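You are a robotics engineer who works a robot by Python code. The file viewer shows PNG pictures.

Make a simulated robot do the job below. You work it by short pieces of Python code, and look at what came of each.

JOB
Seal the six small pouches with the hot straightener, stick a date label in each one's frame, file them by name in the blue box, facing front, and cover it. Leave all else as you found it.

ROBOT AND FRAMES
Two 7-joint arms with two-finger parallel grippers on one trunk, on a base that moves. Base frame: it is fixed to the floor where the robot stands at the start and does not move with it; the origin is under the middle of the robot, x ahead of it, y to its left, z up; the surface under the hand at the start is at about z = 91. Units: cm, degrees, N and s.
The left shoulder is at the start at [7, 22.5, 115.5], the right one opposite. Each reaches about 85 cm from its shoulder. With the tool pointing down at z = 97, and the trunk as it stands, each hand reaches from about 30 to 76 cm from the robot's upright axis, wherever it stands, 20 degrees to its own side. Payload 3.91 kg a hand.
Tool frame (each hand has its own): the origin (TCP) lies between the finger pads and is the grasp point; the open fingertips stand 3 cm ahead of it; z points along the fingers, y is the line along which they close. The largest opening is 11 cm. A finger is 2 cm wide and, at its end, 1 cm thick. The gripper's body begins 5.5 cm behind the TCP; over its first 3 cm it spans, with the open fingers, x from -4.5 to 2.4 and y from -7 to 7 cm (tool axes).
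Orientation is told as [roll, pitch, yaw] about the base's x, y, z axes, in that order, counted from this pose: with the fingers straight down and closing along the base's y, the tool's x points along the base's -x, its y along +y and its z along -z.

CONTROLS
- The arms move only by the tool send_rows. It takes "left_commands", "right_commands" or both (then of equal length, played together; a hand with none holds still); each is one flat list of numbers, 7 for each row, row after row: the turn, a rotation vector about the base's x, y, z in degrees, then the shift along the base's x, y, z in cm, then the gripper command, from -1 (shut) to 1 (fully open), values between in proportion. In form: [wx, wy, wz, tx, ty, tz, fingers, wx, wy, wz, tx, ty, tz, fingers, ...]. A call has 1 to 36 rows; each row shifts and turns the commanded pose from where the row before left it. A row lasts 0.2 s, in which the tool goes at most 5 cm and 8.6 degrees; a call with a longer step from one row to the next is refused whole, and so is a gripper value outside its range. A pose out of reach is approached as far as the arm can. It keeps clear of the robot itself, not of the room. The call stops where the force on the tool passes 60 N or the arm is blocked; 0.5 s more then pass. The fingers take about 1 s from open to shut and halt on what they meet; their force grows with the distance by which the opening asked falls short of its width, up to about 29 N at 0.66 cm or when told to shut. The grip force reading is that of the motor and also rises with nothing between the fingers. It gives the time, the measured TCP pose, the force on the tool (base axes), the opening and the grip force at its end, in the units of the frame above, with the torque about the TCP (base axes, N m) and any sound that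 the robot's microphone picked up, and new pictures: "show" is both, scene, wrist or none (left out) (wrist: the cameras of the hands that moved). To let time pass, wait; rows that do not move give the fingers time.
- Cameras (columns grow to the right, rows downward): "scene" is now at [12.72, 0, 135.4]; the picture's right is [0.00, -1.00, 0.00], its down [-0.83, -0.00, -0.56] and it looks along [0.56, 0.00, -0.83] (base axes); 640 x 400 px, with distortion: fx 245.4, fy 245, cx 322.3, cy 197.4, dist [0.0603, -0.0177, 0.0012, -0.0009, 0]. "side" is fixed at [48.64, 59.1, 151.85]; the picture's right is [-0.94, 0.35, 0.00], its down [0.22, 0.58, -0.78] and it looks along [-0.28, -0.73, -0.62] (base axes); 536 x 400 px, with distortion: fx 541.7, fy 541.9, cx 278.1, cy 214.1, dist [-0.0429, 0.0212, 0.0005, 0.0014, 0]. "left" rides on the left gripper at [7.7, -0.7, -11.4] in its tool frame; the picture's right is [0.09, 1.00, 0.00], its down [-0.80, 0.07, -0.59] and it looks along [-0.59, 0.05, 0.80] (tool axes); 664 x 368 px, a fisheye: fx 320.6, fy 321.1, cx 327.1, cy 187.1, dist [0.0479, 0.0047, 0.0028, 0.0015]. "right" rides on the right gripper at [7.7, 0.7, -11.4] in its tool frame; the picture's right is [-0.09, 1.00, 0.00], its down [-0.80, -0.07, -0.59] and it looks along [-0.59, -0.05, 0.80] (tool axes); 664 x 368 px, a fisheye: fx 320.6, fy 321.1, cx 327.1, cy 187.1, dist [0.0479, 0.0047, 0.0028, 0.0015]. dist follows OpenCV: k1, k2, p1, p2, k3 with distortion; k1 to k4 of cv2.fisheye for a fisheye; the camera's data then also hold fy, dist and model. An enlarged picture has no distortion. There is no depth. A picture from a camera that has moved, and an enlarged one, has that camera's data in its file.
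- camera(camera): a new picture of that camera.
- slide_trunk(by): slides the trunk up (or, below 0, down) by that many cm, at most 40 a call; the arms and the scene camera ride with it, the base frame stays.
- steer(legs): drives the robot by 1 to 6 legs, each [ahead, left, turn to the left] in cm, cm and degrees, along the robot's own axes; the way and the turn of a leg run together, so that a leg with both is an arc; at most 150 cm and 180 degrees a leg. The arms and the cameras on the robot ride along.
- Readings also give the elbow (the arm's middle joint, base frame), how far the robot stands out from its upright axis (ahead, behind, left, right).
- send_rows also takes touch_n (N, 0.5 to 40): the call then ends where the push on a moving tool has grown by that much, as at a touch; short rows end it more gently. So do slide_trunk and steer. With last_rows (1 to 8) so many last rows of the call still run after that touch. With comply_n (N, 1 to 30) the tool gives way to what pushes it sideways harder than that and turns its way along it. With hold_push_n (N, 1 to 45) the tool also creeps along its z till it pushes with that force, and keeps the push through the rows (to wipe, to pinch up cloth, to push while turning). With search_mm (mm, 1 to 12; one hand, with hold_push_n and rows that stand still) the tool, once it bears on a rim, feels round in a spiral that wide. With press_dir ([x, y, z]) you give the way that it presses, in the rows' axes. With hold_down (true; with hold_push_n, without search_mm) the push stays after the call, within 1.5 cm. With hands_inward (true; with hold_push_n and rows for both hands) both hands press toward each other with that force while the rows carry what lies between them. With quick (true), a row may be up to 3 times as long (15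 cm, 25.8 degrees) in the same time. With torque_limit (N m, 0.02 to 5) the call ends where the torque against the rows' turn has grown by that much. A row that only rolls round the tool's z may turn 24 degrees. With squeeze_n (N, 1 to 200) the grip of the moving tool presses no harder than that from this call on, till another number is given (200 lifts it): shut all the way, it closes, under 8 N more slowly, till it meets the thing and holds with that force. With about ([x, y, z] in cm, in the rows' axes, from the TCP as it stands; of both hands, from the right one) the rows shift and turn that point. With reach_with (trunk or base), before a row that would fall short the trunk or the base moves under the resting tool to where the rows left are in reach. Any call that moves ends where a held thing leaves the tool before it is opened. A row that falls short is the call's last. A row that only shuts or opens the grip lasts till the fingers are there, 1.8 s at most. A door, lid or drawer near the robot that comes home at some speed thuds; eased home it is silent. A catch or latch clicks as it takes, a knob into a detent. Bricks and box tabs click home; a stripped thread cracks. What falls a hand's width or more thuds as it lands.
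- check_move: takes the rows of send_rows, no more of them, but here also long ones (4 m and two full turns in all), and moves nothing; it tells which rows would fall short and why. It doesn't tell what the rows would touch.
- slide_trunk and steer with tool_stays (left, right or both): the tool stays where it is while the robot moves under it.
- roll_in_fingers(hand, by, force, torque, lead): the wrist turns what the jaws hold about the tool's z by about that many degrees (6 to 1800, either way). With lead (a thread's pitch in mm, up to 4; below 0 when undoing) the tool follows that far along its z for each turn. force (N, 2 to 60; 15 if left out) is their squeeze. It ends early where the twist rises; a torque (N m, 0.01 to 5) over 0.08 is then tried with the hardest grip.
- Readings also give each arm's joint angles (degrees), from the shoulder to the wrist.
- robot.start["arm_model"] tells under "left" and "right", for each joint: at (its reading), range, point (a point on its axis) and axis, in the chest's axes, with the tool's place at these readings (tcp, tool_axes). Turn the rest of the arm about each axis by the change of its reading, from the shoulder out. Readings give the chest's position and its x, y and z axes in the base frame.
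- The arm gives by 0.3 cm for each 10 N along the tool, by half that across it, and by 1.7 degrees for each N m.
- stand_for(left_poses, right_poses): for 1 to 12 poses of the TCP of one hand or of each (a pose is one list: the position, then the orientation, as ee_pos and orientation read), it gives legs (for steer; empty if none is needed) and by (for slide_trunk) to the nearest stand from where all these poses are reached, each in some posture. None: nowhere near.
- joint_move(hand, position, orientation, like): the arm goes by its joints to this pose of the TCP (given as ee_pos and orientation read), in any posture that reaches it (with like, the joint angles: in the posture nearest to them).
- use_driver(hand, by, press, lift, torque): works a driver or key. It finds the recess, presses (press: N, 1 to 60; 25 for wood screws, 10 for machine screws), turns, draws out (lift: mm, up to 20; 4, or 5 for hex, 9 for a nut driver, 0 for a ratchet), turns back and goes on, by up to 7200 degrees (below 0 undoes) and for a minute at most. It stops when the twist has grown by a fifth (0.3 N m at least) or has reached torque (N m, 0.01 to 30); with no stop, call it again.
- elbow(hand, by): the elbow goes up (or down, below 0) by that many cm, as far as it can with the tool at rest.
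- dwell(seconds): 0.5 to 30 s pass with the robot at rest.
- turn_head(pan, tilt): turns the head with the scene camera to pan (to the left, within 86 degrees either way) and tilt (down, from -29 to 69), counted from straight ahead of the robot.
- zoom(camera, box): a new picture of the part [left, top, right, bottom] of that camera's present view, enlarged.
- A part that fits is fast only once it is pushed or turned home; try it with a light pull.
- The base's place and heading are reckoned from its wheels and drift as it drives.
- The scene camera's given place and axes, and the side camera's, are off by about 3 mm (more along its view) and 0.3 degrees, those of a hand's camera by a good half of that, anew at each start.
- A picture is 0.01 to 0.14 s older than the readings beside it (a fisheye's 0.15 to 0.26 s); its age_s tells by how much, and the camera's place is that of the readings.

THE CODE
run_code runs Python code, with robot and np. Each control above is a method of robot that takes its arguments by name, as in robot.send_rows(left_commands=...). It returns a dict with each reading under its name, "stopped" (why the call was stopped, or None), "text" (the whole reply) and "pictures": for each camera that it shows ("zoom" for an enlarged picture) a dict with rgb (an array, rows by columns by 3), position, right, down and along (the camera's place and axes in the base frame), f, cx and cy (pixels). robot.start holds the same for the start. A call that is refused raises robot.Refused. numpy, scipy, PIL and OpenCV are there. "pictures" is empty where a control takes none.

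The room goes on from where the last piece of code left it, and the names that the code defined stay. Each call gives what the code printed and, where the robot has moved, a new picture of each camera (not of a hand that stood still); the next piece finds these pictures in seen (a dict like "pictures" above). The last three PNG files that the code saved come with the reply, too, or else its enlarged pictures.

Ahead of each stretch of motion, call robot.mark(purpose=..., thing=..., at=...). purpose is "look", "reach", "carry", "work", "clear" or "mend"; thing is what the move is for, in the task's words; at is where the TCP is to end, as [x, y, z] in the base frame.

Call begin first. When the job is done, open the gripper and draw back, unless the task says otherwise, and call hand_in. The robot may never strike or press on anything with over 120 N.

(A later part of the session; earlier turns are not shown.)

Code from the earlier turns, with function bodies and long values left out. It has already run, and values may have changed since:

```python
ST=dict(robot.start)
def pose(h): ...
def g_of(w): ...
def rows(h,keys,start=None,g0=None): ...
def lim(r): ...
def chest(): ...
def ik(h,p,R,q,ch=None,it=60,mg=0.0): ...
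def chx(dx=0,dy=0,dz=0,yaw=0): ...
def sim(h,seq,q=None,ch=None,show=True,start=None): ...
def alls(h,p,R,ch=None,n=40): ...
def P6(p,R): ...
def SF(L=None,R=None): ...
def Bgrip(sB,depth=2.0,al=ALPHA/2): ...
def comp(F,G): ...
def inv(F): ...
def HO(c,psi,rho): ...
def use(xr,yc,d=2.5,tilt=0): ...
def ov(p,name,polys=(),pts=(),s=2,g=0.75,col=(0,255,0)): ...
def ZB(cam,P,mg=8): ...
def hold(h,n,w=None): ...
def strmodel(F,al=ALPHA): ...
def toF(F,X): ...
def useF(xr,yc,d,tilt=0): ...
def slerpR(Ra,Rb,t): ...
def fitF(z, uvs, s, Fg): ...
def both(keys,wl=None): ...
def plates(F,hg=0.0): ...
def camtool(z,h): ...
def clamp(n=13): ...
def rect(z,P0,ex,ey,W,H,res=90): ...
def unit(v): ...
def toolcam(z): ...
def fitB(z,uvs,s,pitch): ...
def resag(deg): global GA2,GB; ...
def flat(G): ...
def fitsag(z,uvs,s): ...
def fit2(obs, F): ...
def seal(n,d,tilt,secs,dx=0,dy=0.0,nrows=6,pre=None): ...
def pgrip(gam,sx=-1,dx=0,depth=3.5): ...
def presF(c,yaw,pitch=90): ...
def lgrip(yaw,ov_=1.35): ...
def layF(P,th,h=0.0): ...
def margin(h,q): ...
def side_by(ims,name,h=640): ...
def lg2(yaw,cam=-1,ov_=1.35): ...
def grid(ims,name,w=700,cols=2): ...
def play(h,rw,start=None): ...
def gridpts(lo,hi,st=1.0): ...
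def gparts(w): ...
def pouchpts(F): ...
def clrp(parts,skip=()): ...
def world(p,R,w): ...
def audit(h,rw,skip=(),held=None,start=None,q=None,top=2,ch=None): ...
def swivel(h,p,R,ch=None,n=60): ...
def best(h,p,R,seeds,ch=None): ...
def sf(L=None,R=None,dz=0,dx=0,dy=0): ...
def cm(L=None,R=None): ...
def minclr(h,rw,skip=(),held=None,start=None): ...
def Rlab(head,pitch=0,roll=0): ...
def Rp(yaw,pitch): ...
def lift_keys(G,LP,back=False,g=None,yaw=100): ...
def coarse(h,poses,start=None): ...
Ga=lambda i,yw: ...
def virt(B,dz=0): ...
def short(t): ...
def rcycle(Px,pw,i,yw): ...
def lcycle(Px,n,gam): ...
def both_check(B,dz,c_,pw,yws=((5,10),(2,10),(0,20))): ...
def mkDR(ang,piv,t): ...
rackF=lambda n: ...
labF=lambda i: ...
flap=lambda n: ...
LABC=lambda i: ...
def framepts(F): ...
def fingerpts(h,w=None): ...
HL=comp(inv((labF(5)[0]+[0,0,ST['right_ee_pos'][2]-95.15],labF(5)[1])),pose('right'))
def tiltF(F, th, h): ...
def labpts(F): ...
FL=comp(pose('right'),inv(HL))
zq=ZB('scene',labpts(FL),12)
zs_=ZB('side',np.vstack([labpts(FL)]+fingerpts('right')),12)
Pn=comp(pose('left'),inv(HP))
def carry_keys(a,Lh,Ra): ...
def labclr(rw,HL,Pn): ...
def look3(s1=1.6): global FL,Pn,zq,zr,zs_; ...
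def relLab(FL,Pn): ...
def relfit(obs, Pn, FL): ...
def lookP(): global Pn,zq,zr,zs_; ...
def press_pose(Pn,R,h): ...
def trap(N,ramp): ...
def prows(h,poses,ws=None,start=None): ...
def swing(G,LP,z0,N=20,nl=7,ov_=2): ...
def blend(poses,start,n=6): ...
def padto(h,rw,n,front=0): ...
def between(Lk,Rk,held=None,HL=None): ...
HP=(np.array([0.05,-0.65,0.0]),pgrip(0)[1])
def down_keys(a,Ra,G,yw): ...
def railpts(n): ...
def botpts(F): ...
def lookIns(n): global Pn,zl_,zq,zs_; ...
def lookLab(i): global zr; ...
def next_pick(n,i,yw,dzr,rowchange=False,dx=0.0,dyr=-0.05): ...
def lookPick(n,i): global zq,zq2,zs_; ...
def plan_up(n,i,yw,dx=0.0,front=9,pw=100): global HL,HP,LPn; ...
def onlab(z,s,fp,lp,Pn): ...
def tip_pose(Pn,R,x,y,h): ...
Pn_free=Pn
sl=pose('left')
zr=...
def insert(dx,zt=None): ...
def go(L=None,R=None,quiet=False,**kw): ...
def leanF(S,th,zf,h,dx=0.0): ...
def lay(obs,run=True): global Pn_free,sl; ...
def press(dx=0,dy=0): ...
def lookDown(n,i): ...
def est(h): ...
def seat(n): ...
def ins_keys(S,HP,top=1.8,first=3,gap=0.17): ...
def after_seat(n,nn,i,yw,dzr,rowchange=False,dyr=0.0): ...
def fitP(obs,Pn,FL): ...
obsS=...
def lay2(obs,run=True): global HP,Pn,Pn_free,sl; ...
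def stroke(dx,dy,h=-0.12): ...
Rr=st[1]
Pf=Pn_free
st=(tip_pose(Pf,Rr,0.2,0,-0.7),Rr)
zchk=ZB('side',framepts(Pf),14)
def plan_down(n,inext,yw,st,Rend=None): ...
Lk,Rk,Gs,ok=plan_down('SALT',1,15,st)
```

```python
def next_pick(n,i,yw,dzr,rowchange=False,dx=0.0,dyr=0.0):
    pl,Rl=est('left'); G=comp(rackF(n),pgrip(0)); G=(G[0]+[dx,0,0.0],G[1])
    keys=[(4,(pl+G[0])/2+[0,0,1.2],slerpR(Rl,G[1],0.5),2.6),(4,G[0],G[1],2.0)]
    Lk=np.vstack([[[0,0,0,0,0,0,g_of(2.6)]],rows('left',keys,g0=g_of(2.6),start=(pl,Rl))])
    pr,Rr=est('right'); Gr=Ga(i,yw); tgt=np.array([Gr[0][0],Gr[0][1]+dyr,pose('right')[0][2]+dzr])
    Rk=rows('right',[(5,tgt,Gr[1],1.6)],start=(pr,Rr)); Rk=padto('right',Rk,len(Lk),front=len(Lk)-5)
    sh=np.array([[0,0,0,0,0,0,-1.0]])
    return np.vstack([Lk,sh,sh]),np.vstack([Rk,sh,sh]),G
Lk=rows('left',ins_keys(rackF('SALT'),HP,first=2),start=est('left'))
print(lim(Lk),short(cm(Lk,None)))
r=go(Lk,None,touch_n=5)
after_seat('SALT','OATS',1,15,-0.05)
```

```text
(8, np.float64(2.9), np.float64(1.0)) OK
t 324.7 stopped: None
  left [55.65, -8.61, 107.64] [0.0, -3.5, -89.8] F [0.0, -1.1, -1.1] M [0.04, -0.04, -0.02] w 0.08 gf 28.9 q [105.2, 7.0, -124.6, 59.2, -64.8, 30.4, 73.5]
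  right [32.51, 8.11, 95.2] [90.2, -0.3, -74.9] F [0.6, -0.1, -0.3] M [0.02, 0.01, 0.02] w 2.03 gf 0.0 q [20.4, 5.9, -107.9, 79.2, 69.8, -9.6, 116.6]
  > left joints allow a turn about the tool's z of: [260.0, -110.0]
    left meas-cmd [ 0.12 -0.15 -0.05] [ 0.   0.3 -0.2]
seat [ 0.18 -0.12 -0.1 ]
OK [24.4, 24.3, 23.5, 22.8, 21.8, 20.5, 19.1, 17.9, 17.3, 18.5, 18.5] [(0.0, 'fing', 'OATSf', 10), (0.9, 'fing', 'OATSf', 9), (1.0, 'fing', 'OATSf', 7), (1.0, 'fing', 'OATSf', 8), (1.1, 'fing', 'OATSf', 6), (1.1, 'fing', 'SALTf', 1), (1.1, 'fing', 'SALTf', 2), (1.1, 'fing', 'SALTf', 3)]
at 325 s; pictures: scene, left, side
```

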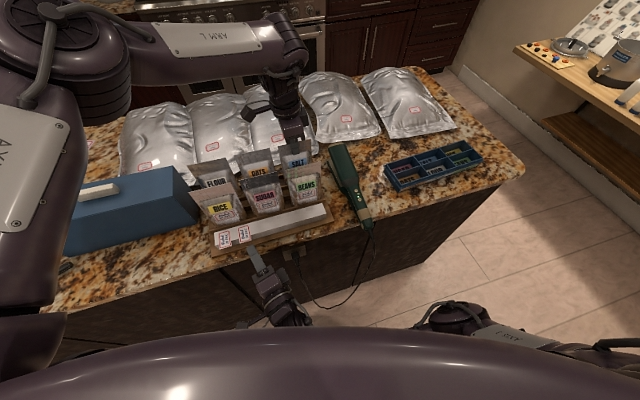

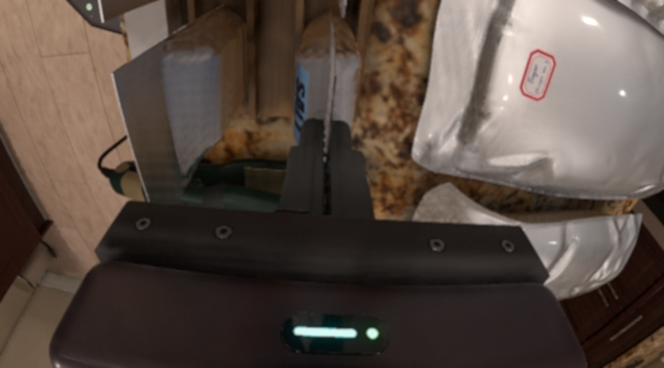

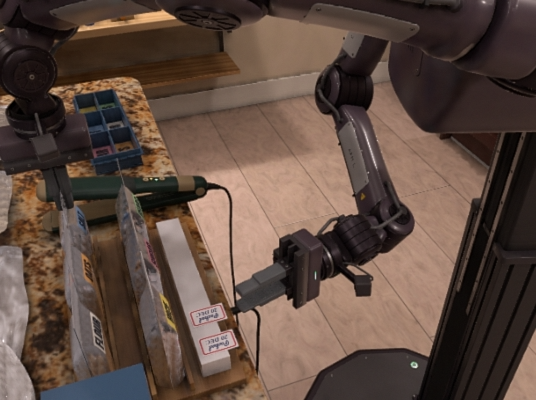

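```python
def after_seat(n,nn,i,yw,dzr,dyr=0.0):
    X=comp(inv(rackF(n)),comp(pose('left'),inv(HP))); print('seat',X[0])
    if X[0][1]>0.45: lookIns(n); return
    Lk,Rk,G=next_pick(nn,i,yw,dzr,dyr=dyr)
    t=cm(Lk,Rk); cl=minclr('left',Lk[:-2],skip=[n,nn]); print(short(t),between(Lk,Rk),[c for c in cl][:3])
    if t.startswith('every') and cl[0][0]>0.55:
        robot.mark(purpose='reach',thing=nn+' pouch',at=list(np.round(G[0],1)))
        r=go(Lk,Rk); lookPick(nn,i)
after_seat('SALT','OATS',1,15,-0.05)
```

```text
seat [ 0.18 -0.12 -0.1 ]
OK [24.4, 24.3, 23.5, 22.8, 21.8, 20.5, 19.1, 17.9, 17.3, 18.5, 18.5] [(0.9, 'fing', 'OATSf', 9), (1.0, 'fing', 'OATSf', 7), (1.0, 'fing', 'OATSf', 8)]
t 328.5 stopped: None
  left [55.65, 2.44, 107.85] [-0.3, -0.1, -89.7] F [-0.2, -0.3, 0.2] M [-0.01, -0.01, -0.01] w 0.08 gf 29.0 q [110.5, 23.1, -127.4, 75.4, -66.1, 25.4, 69.9]
  right [35.92, 9.29, 95.14] [89.6, -0.1, -74.8] F [-0.5, -0.6, 0.5] M [0.0, -0.01, -0.04] w 0.0 gf 26.3 q [22.3, 2.3, -105.4, 74.7, 65.8, -11.5, 119.3]
  > left joints allow a turn about the tool's z of: [250.0, -110.0]
  > right joints allow a turn about the tool's z of: [90.0, -310.0]
    left meas-cmd [ 0.22 -0.17  0.07] [-0.1  0.4 -0.1]
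    right meas-cmd [-0.03  0.23  0.03] [-0.5  0.4 -0.2]
at 329 s; pictures: scene, right, left, side, a.png, b.png
```

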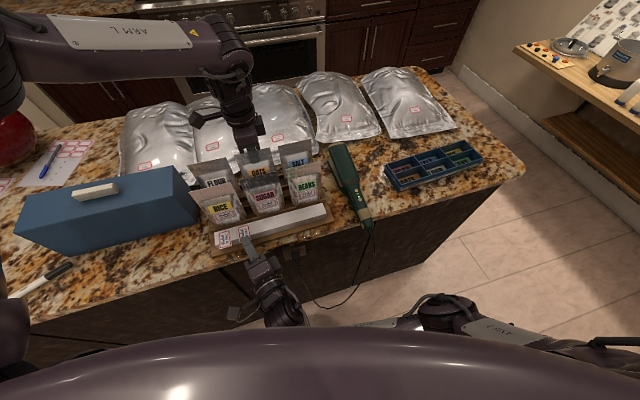

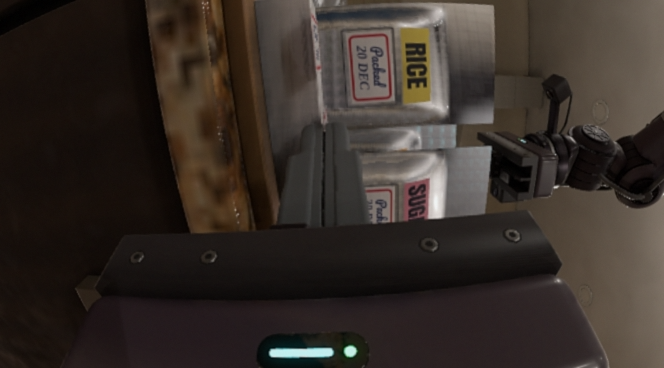

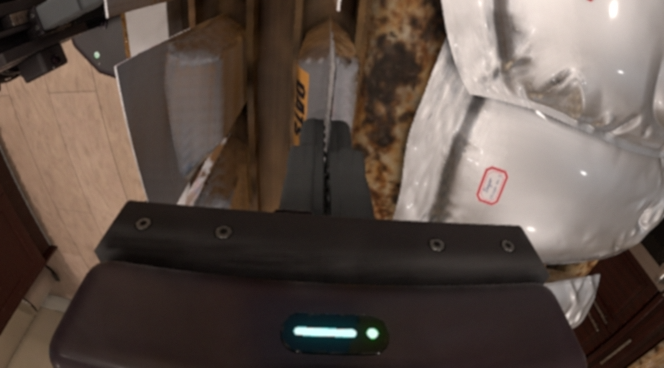

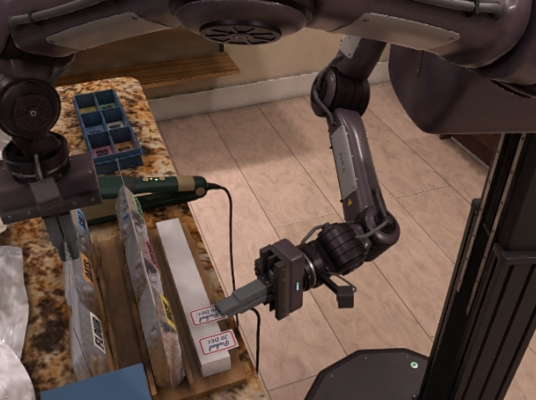

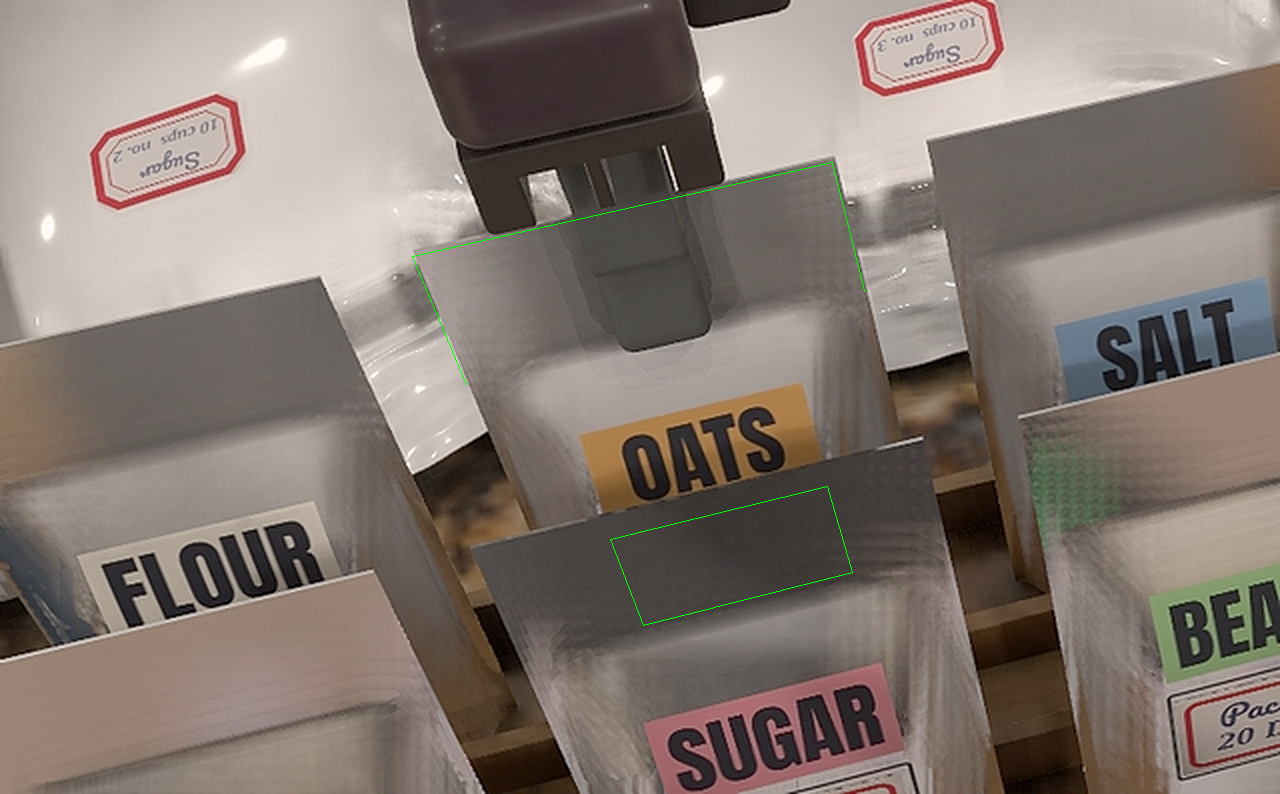

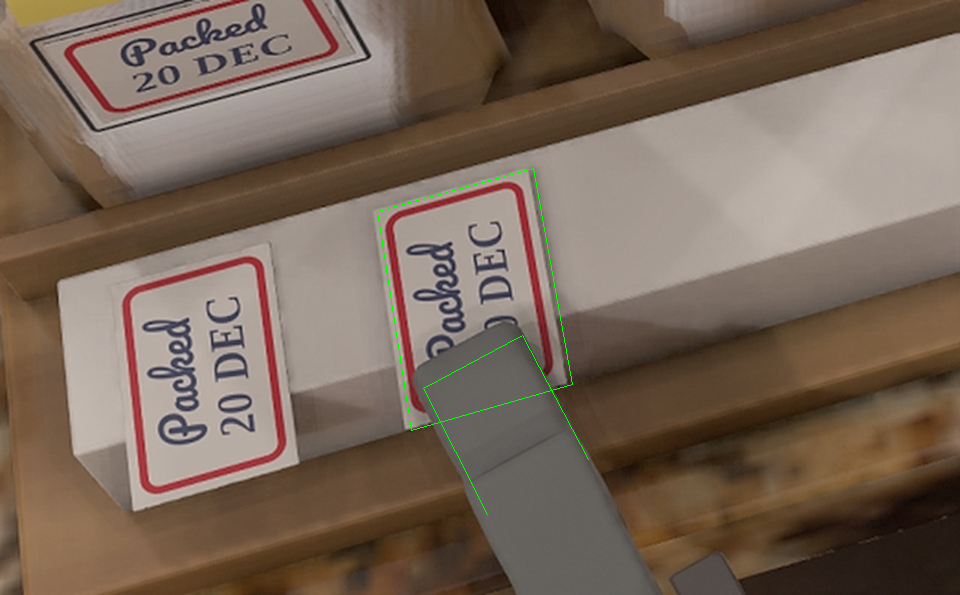

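```python
def swing(G,LP,z0,N=20,nl=7,ov_=2,zt=126.8):
    t=np.r_[0,np.zeros(nl-ov_),trap(N,4.4)]; s=np.r_[0,trap(nl,2.2),np.ones(N-ov_)]; out=[]
    for ti,si in zip(t,s):
        xy=G[0][:2]+(LP[0][:2]-G[0][:2])*ti
        out.append((np.r_[xy,z0+(zt-z0)*si-(zt-LP[0][2])*ti**2.3],slerpR(G[1],LP[1],ti)))
    return out
Lk,Rk,Lh,ok=plan_up('OATS',1,15,dx=-0.1,front=12)
if ok:
    robot.mark(purpose='carry',thing='date label',at=list(np.round(Lh[0],1)))
    r=go(Lk,Rk); look3(); print(relLab(FL,Pn))
```

```text
HP [ 0.09 -0.4   0.  ] HL [-4.23 -0.57  0.  ] (34, np.float64(7.9), np.float64(3.8)) (34, np.float64(2.2), np.float64(3.6))
[11.2, 11.2, 12.0, 13.9, 16.4, 18.4, 18.8, 18.3, 17.8, 17.5, 17.6, 17.5, 17.0, 16.6, 16.6, 16.2, 15.5, 15.0, 14.4, 12.1, 9.3, 6.8, 4.3, 2.8, 2.4, 2.1, 2.3, 2.3, 2.2, 2.2, 2.1, 1.9, 1.2, 0.8]
[(1.6, 'held', 'FLOUR', 1), (1.6, 'held', 'FLOUR', 2)] [(2.4, 'fing', 'bar', 1), (4.4, 'fing', 'bar', 2)] OK
t 336.2 stopped: None
  left [50.46, 14.48, 116.9] [-89.8, 0.1, 10.1] F [0.9, -0.4, -1.0] M [0.14, 0.01, -0.01] w 0.08 gf 28.6 q [68.4, 88.8, -100.6, 104.1, 22.2, 48.1, 167.7]
  right [48.34, 3.36, 122.12] [70.8, 5.5, -66.1] F [0.1, -0.3, -0.5] M [0.0, -0.01, 0.02] w 0.0 gf 27.1 q [33.0, 4.4, -48.7, 110.2, -17.3, -55.7, 135.4]
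  > left joints allow a turn about the tool's z of: [340.0, 0.0]
  > right joints allow a turn about the tool's z of: [40.0, -320.0]
    left meas-cmd [ 0.26 -0.16 -0.13] [-0.2 -0.   0.2]
    right meas-cmd [-0.01 -0.19  0.08] [-0.1  0.4 -0.3]
(array([ 2.29, -0.42,  1.1 ]), array([ 0.31, 19.84, -0.3 ]))
at 336 s; pictures: scene, right, left, side, a.png, b.png, c.png
```

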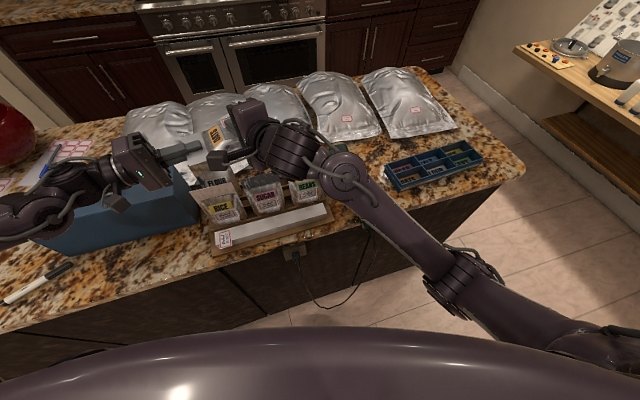

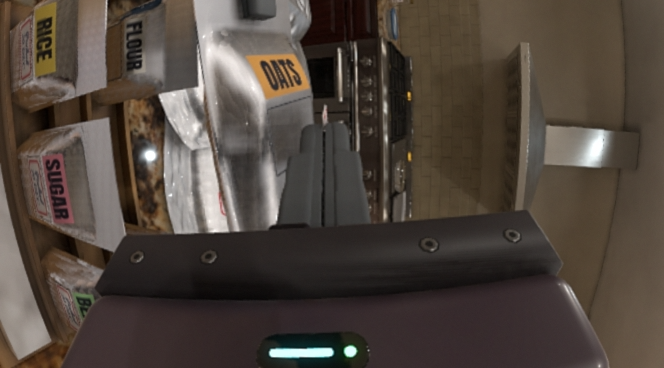

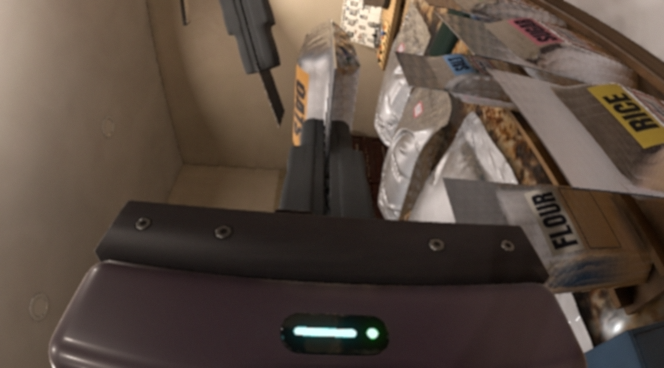

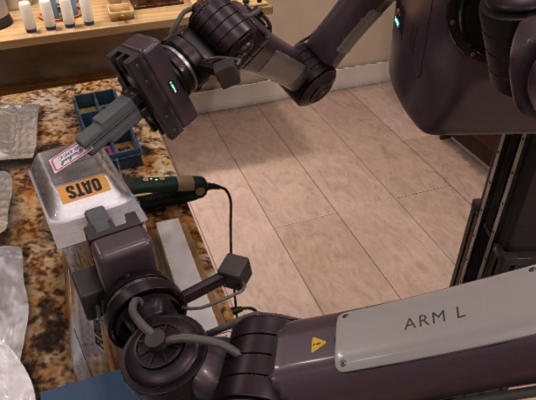

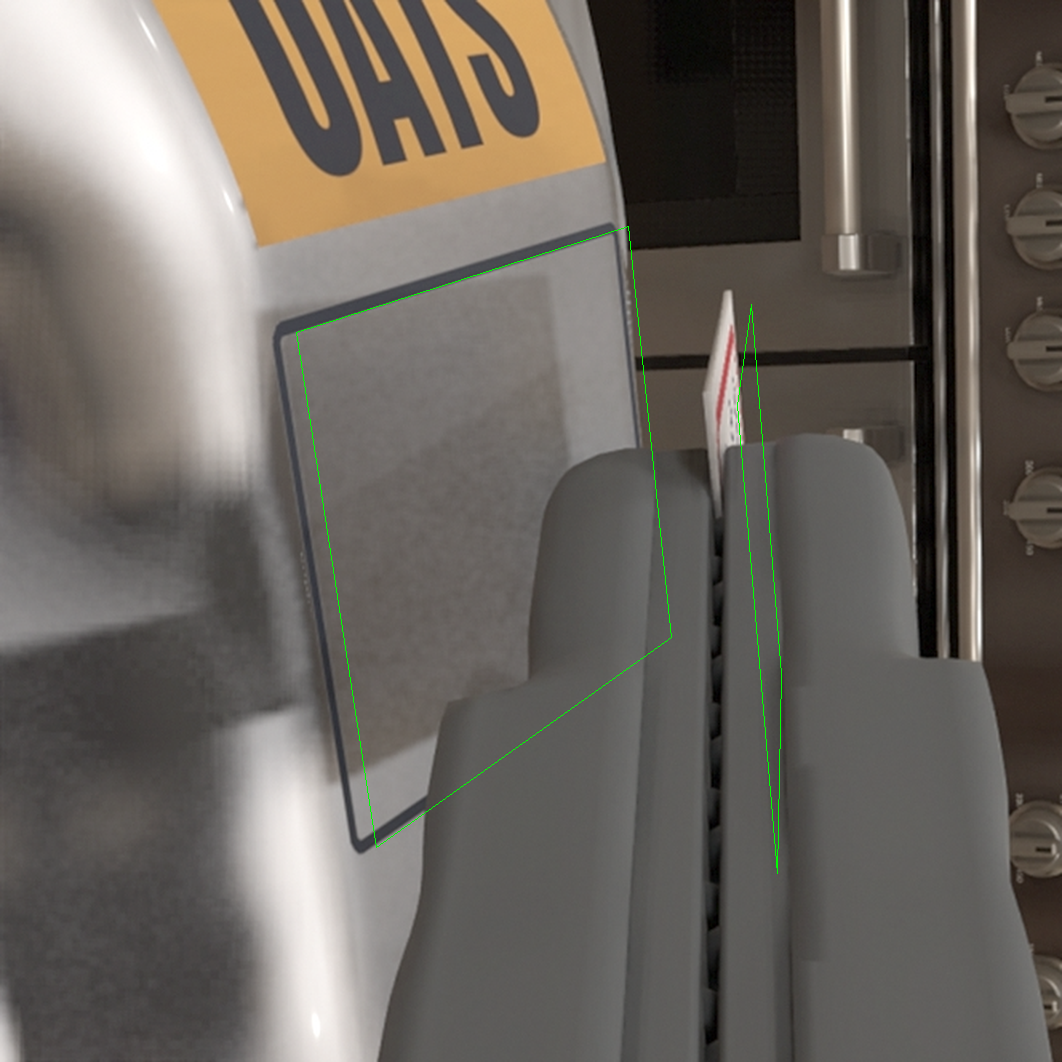

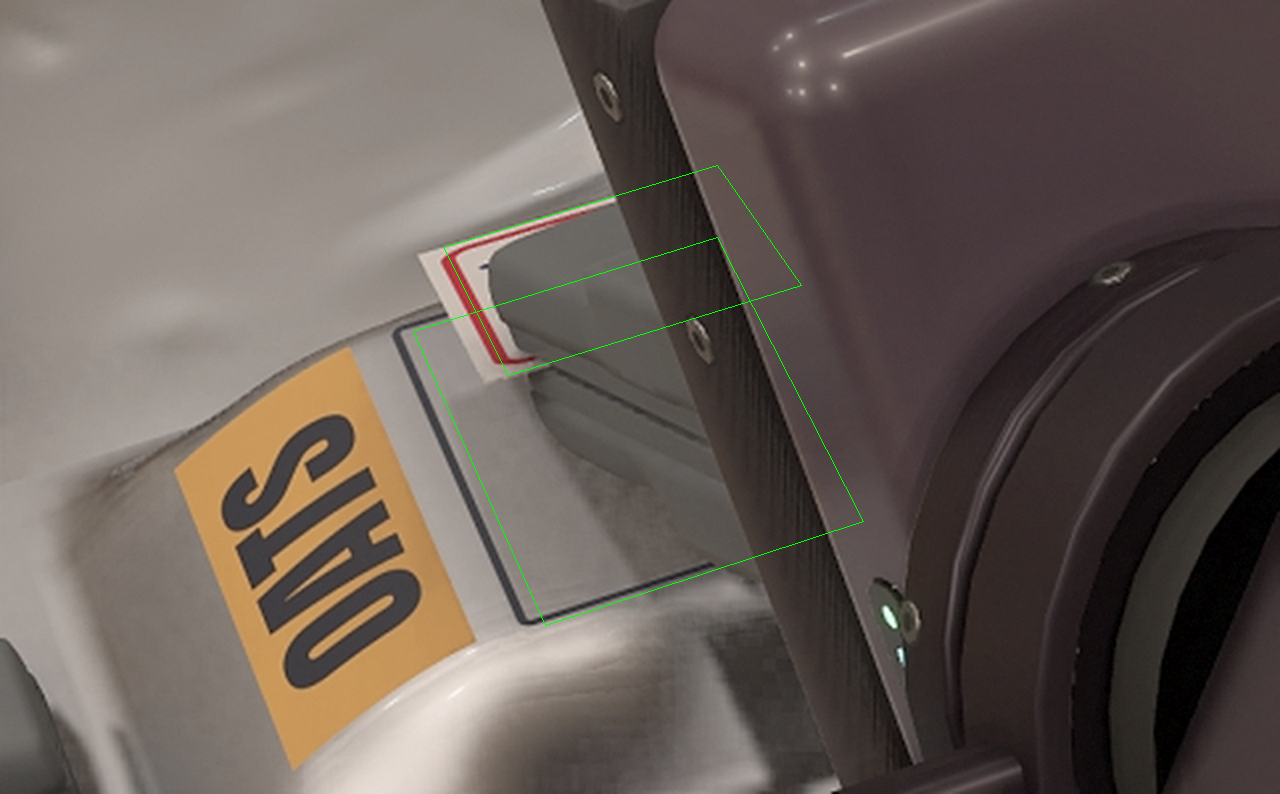

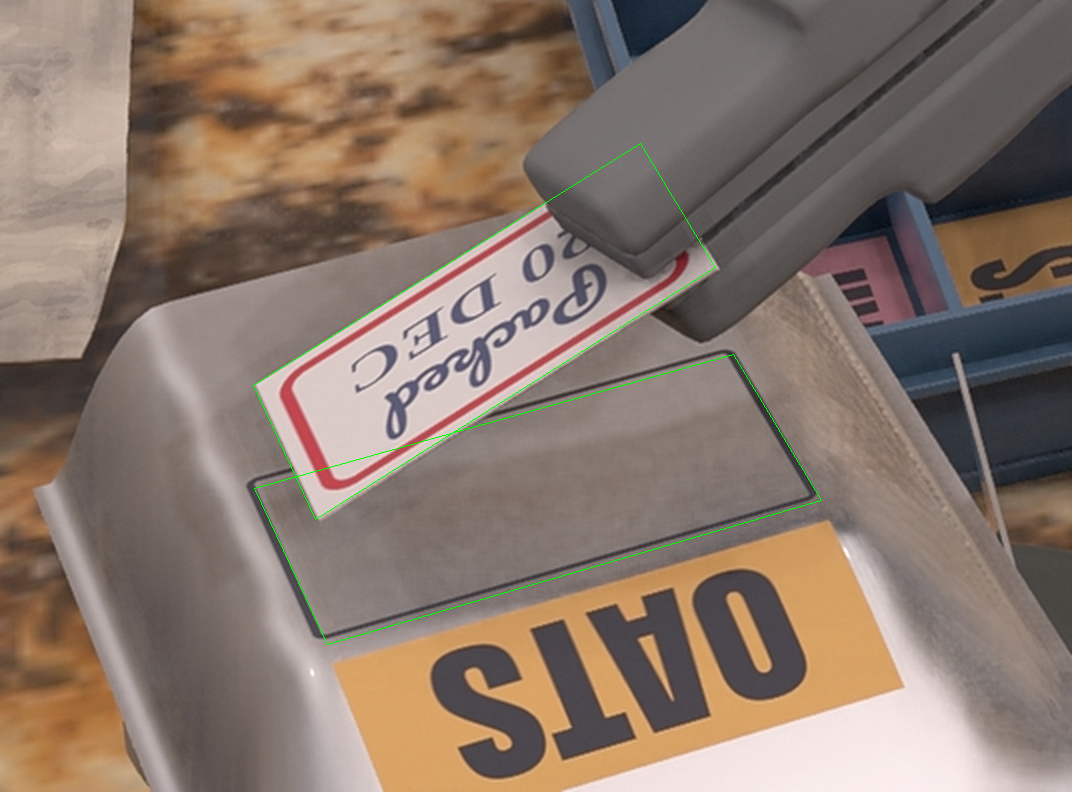

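```python
def lay2(obs,run=True,bias=(0.11,0.06)):
    global sl,Pn_free,HP,Pn
    x_,e,Pf=fitP(obs,Pn,FL); print('fit',x_,round(e,3))
    H=comp(inv(Pf),pose('left')); HP=(H[0]*[1,1,0],H[1])
    far,rr=relLab(FL,Pf)
    Ft=layF(Pf,20,-0.14); Ft=(Ft[0]+Pf[1]@[*bias,0],Ft[1]); tg,Rt=comp(Ft,HL)
    pr,Rr=pose('right'); mv=(tg-pr)@Pf[1]; print('far',far,rr,'move',mv)
    upv=Ft[1][:,2]; back=-Pf[1][:,0]; n_=Pf[1][:,2]; a=tg+0.55*upv
    A=rows('right',[(2 if np.abs(mv[:2]).max()<0.35 else 3,tg+0.5*n_,Rt,None),(2,tg,Rt,None)])
    Z=lambda g:np.array([[0,0,0,0,0,0,g]])
    B=rows('right',[(2,a,Rt,0.9),(5,a+1.85*back+0.1*n_,Rt,0.9),(3,a+1.5*back+0.5*n_,Rt,0.0)],start=(tg,Rt),g0=g_of(0.9))
    Rk=np.vstack([A,Z(-1.0),Z(-1.0),Z(g_of(0.9)),B])
    if run and e<0.12 and np.abs(mv[:2]).max()<1.5 and cm(None,Rk).startswith('every'):
        robot.mark(purpose='work',thing='date label',at=list(np.round(tg,1)))
        r=go(None,Rk); lookP(); sl=pose('left'); Pn_free=Pf
lay2([(zr,1.6,{0:(278,330),1:(612,227),3:(360,849)},{1:(728,291)}),(zq,2,{0:(526,623),1:(396,331)},{1:(418,255),0:(486,384)}),(zs_,2,{0:(815,495),1:(319,637),2:(250,483),3:(731,352)},{1:(317,517),2:(254,386),0:(718,267)})])
```

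```text
fit [ 0.06 -0.09  0.08 -0.41] 0.034
far [ 2.23 -0.31  1.02] [ 0.24 19.84  0.1 ] move [ 0.29  0.38 -1.14]
t 340.8 stopped: None
  left [50.46, 14.46, 116.91] [-90.1, 0.2, 9.9] F [0.6, 0.4, -0.7] M [0.09, 0.0, -0.01] w 0.08 gf 29.2 q [68.3, 88.7, -100.7, 104.0, 22.5, 48.2, 168.0]
  right [47.2, 3.73, 121.78] [70.7, 4.8, -65.9] F [-0.2, -0.7, 0.2] M [-0.01, -0.02, 0.02] w 0.0 gf 22.5 q [32.8, 5.5, -50.4, 111.9, -15.6, -56.7, 134.9]
  > right joints allow a turn about the tool's z of: [40.0, -320.0]
    right meas-cmd [-0.07 -0.02 -0.13] [-0.5  0.1  0. ]
at 341 s; pictures: scene, right, side, a.png, b.png, c.png
```

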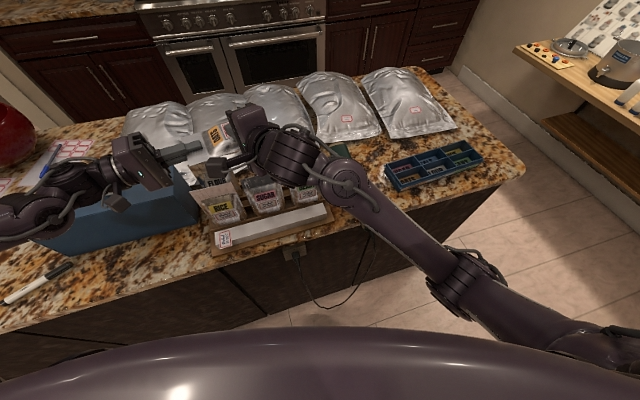

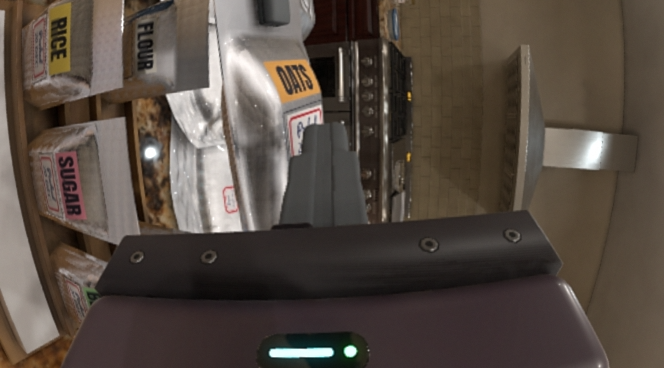

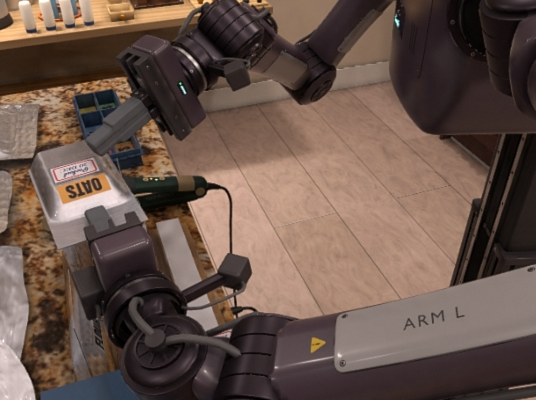

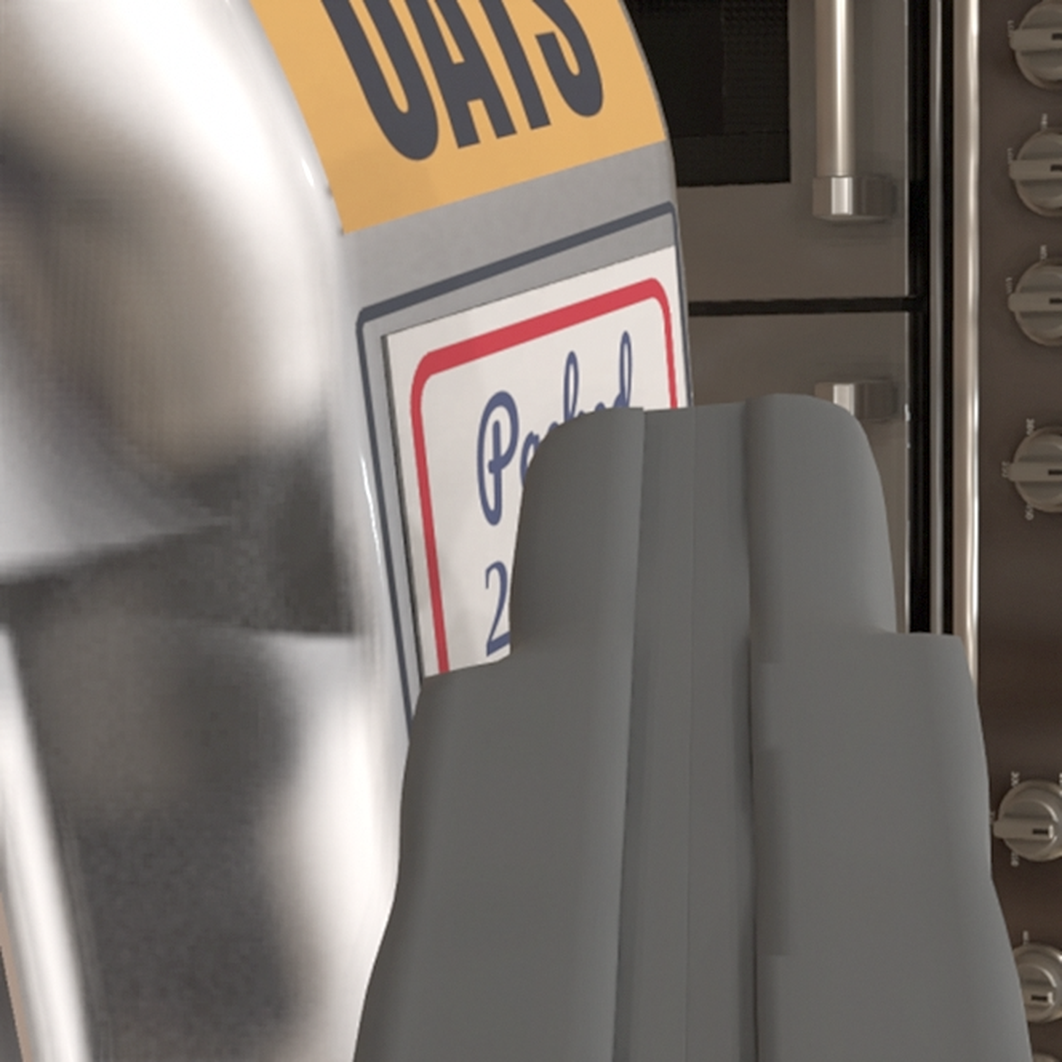

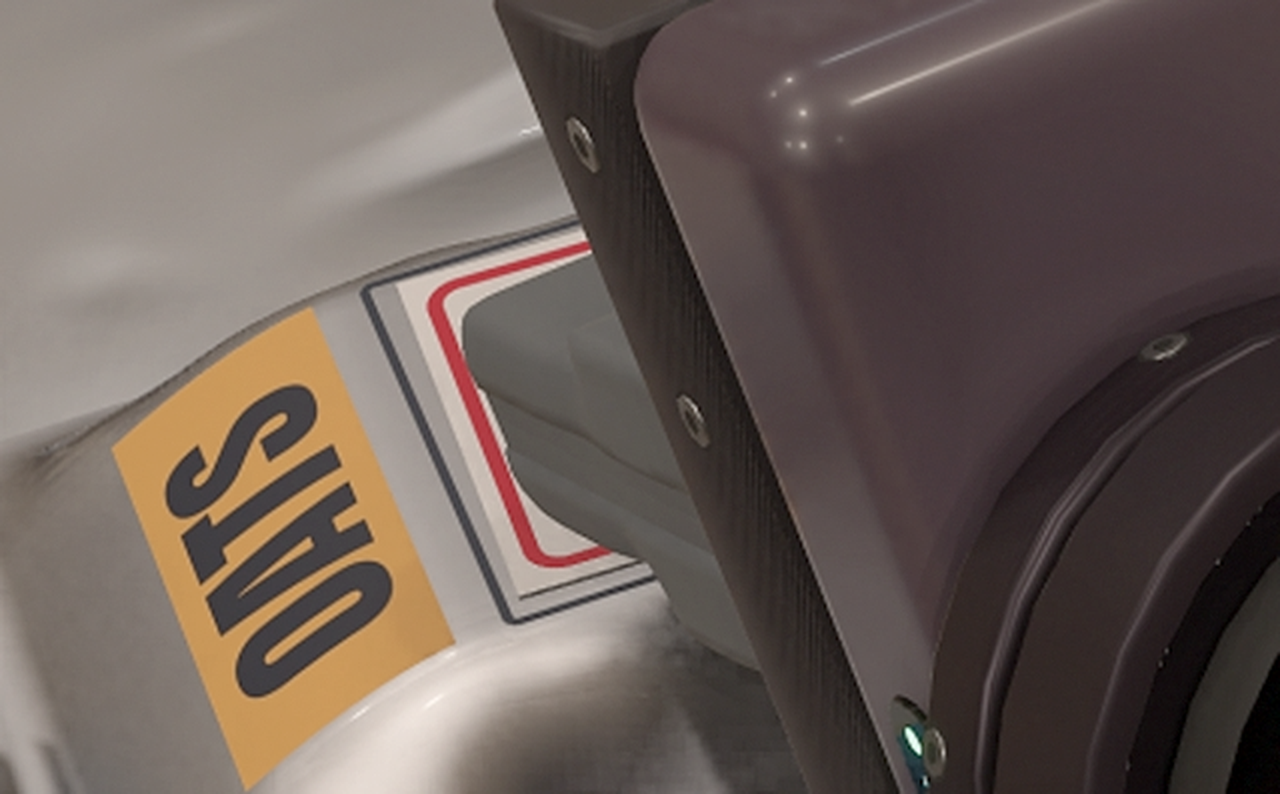

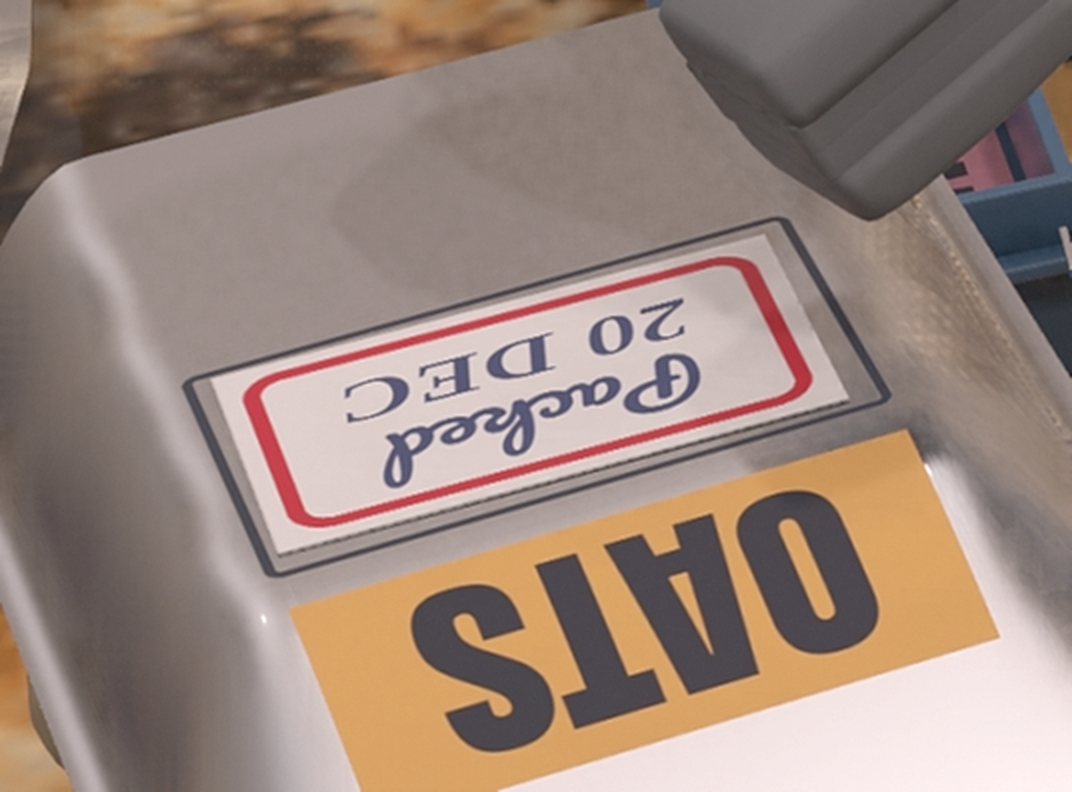

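```python
st=press(0,0)
if ST['right_ft_force'][2]>3.5 or ST['left_moment'][0]>0.55:
    Lk,Rk,Gs,ok=plan_down('OATS',0,20,st)
    if ok:
        robot.mark(purpose='carry',thing='OATS pouch',at=list(np.round(comp(rackF('OATS'),HP)[0],1)))
        r=go(Lk,Rk); lookDown('OATS',0)
```

```text
t 342.9 stopped: None
  left [50.47, 14.59, 116.79] [-89.3, 0.3, 10.2] F [0.8, 0.6, -5.1] M [0.57, 0.15, 0.09] w 0.05 gf 29.2 q [68.6, 89.0, -100.5, 104.3, 21.0, 47.9, 167.4]
  right [50.08, 3.72, 120.34] [70.8, 5.2, -65.9] F [-0.8, -0.9, 4.9] M [0.01, -0.09, -0.03] w 0.0 gf 22.4 q [34.4, 4.5, -50.6, 105.5, -14.4, -51.8, 134.0]
  > right joints allow a turn about the tool's z of: [40.0, -300.0]
    right meas-cmd [-0.   -0.12  0.25] [-0.1  0.1 -0. ]
(31, np.float64(7.8), np.float64(3.2)) (31, np.float64(2.2), np.float64(3.7))
[1.1, 2.1, 2.1, 2.0, 1.7, 2.9, 4.0, 4.6, 5.0, 6.4, 8.5, 10.7, 12.7, 14.6, 16.1, 17.0, 18.1, 19.2, 19.9, 19.9, 20.3, 21.0, 21.9, 22.6, 22.6, 21.6, 20.4, 19.5, 18.9, 18.4, 18.3]
[(1.5, 'held', 'FLOUR', 28), (1.5, 'held', 'FLOUR', 29), (1.5, 'held', 'FLOUR', 30), (1.5, 'held', 'FLOUR', 31)] [(1.9, 'fing', 'lab0', 18), (2.0, 'fing', 'lab0', 17)] OK
t 350.1 stopped: None
  left [52.93, 2.6, 110.54] [10.9, -0.7, -89.7] F [-0.2, 0.7, -1.0] M [0.01, 0.02, 0.03] w 0.06 gf 28.8 q [118.2, 29.8, -126.3, 94.7, -64.1, 11.6, 80.9]
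  right [32.74, 12.65, 95.2] [90.0, 0.5, -69.7] F [0.4, -0.1, 0.0] M [0.01, 0.0, -0.01] w 1.99 gf 0.0 q [20.3, 1.5, -107.3, 75.8, 64.2, -8.6, 117.7]
  > left joints allow a turn about the tool's z of: [260.0, -100.0]
  > right joints allow a turn about the tool's z of: [100.0, -310.0]
    left meas-cmd [ 0.28 -0.13 -0.19] [-0.3  0.6  0.2]
    right meas-cmd [ 0.03  0.04 -0.03] [-0.   0.3 -0.2]
bottom in slot frame [ 0.03  2.88 -0.46] [10.9   0.11  0.29]
at 350 s; pictures: scene, right, left, side, a.png, b.png, c.png
```

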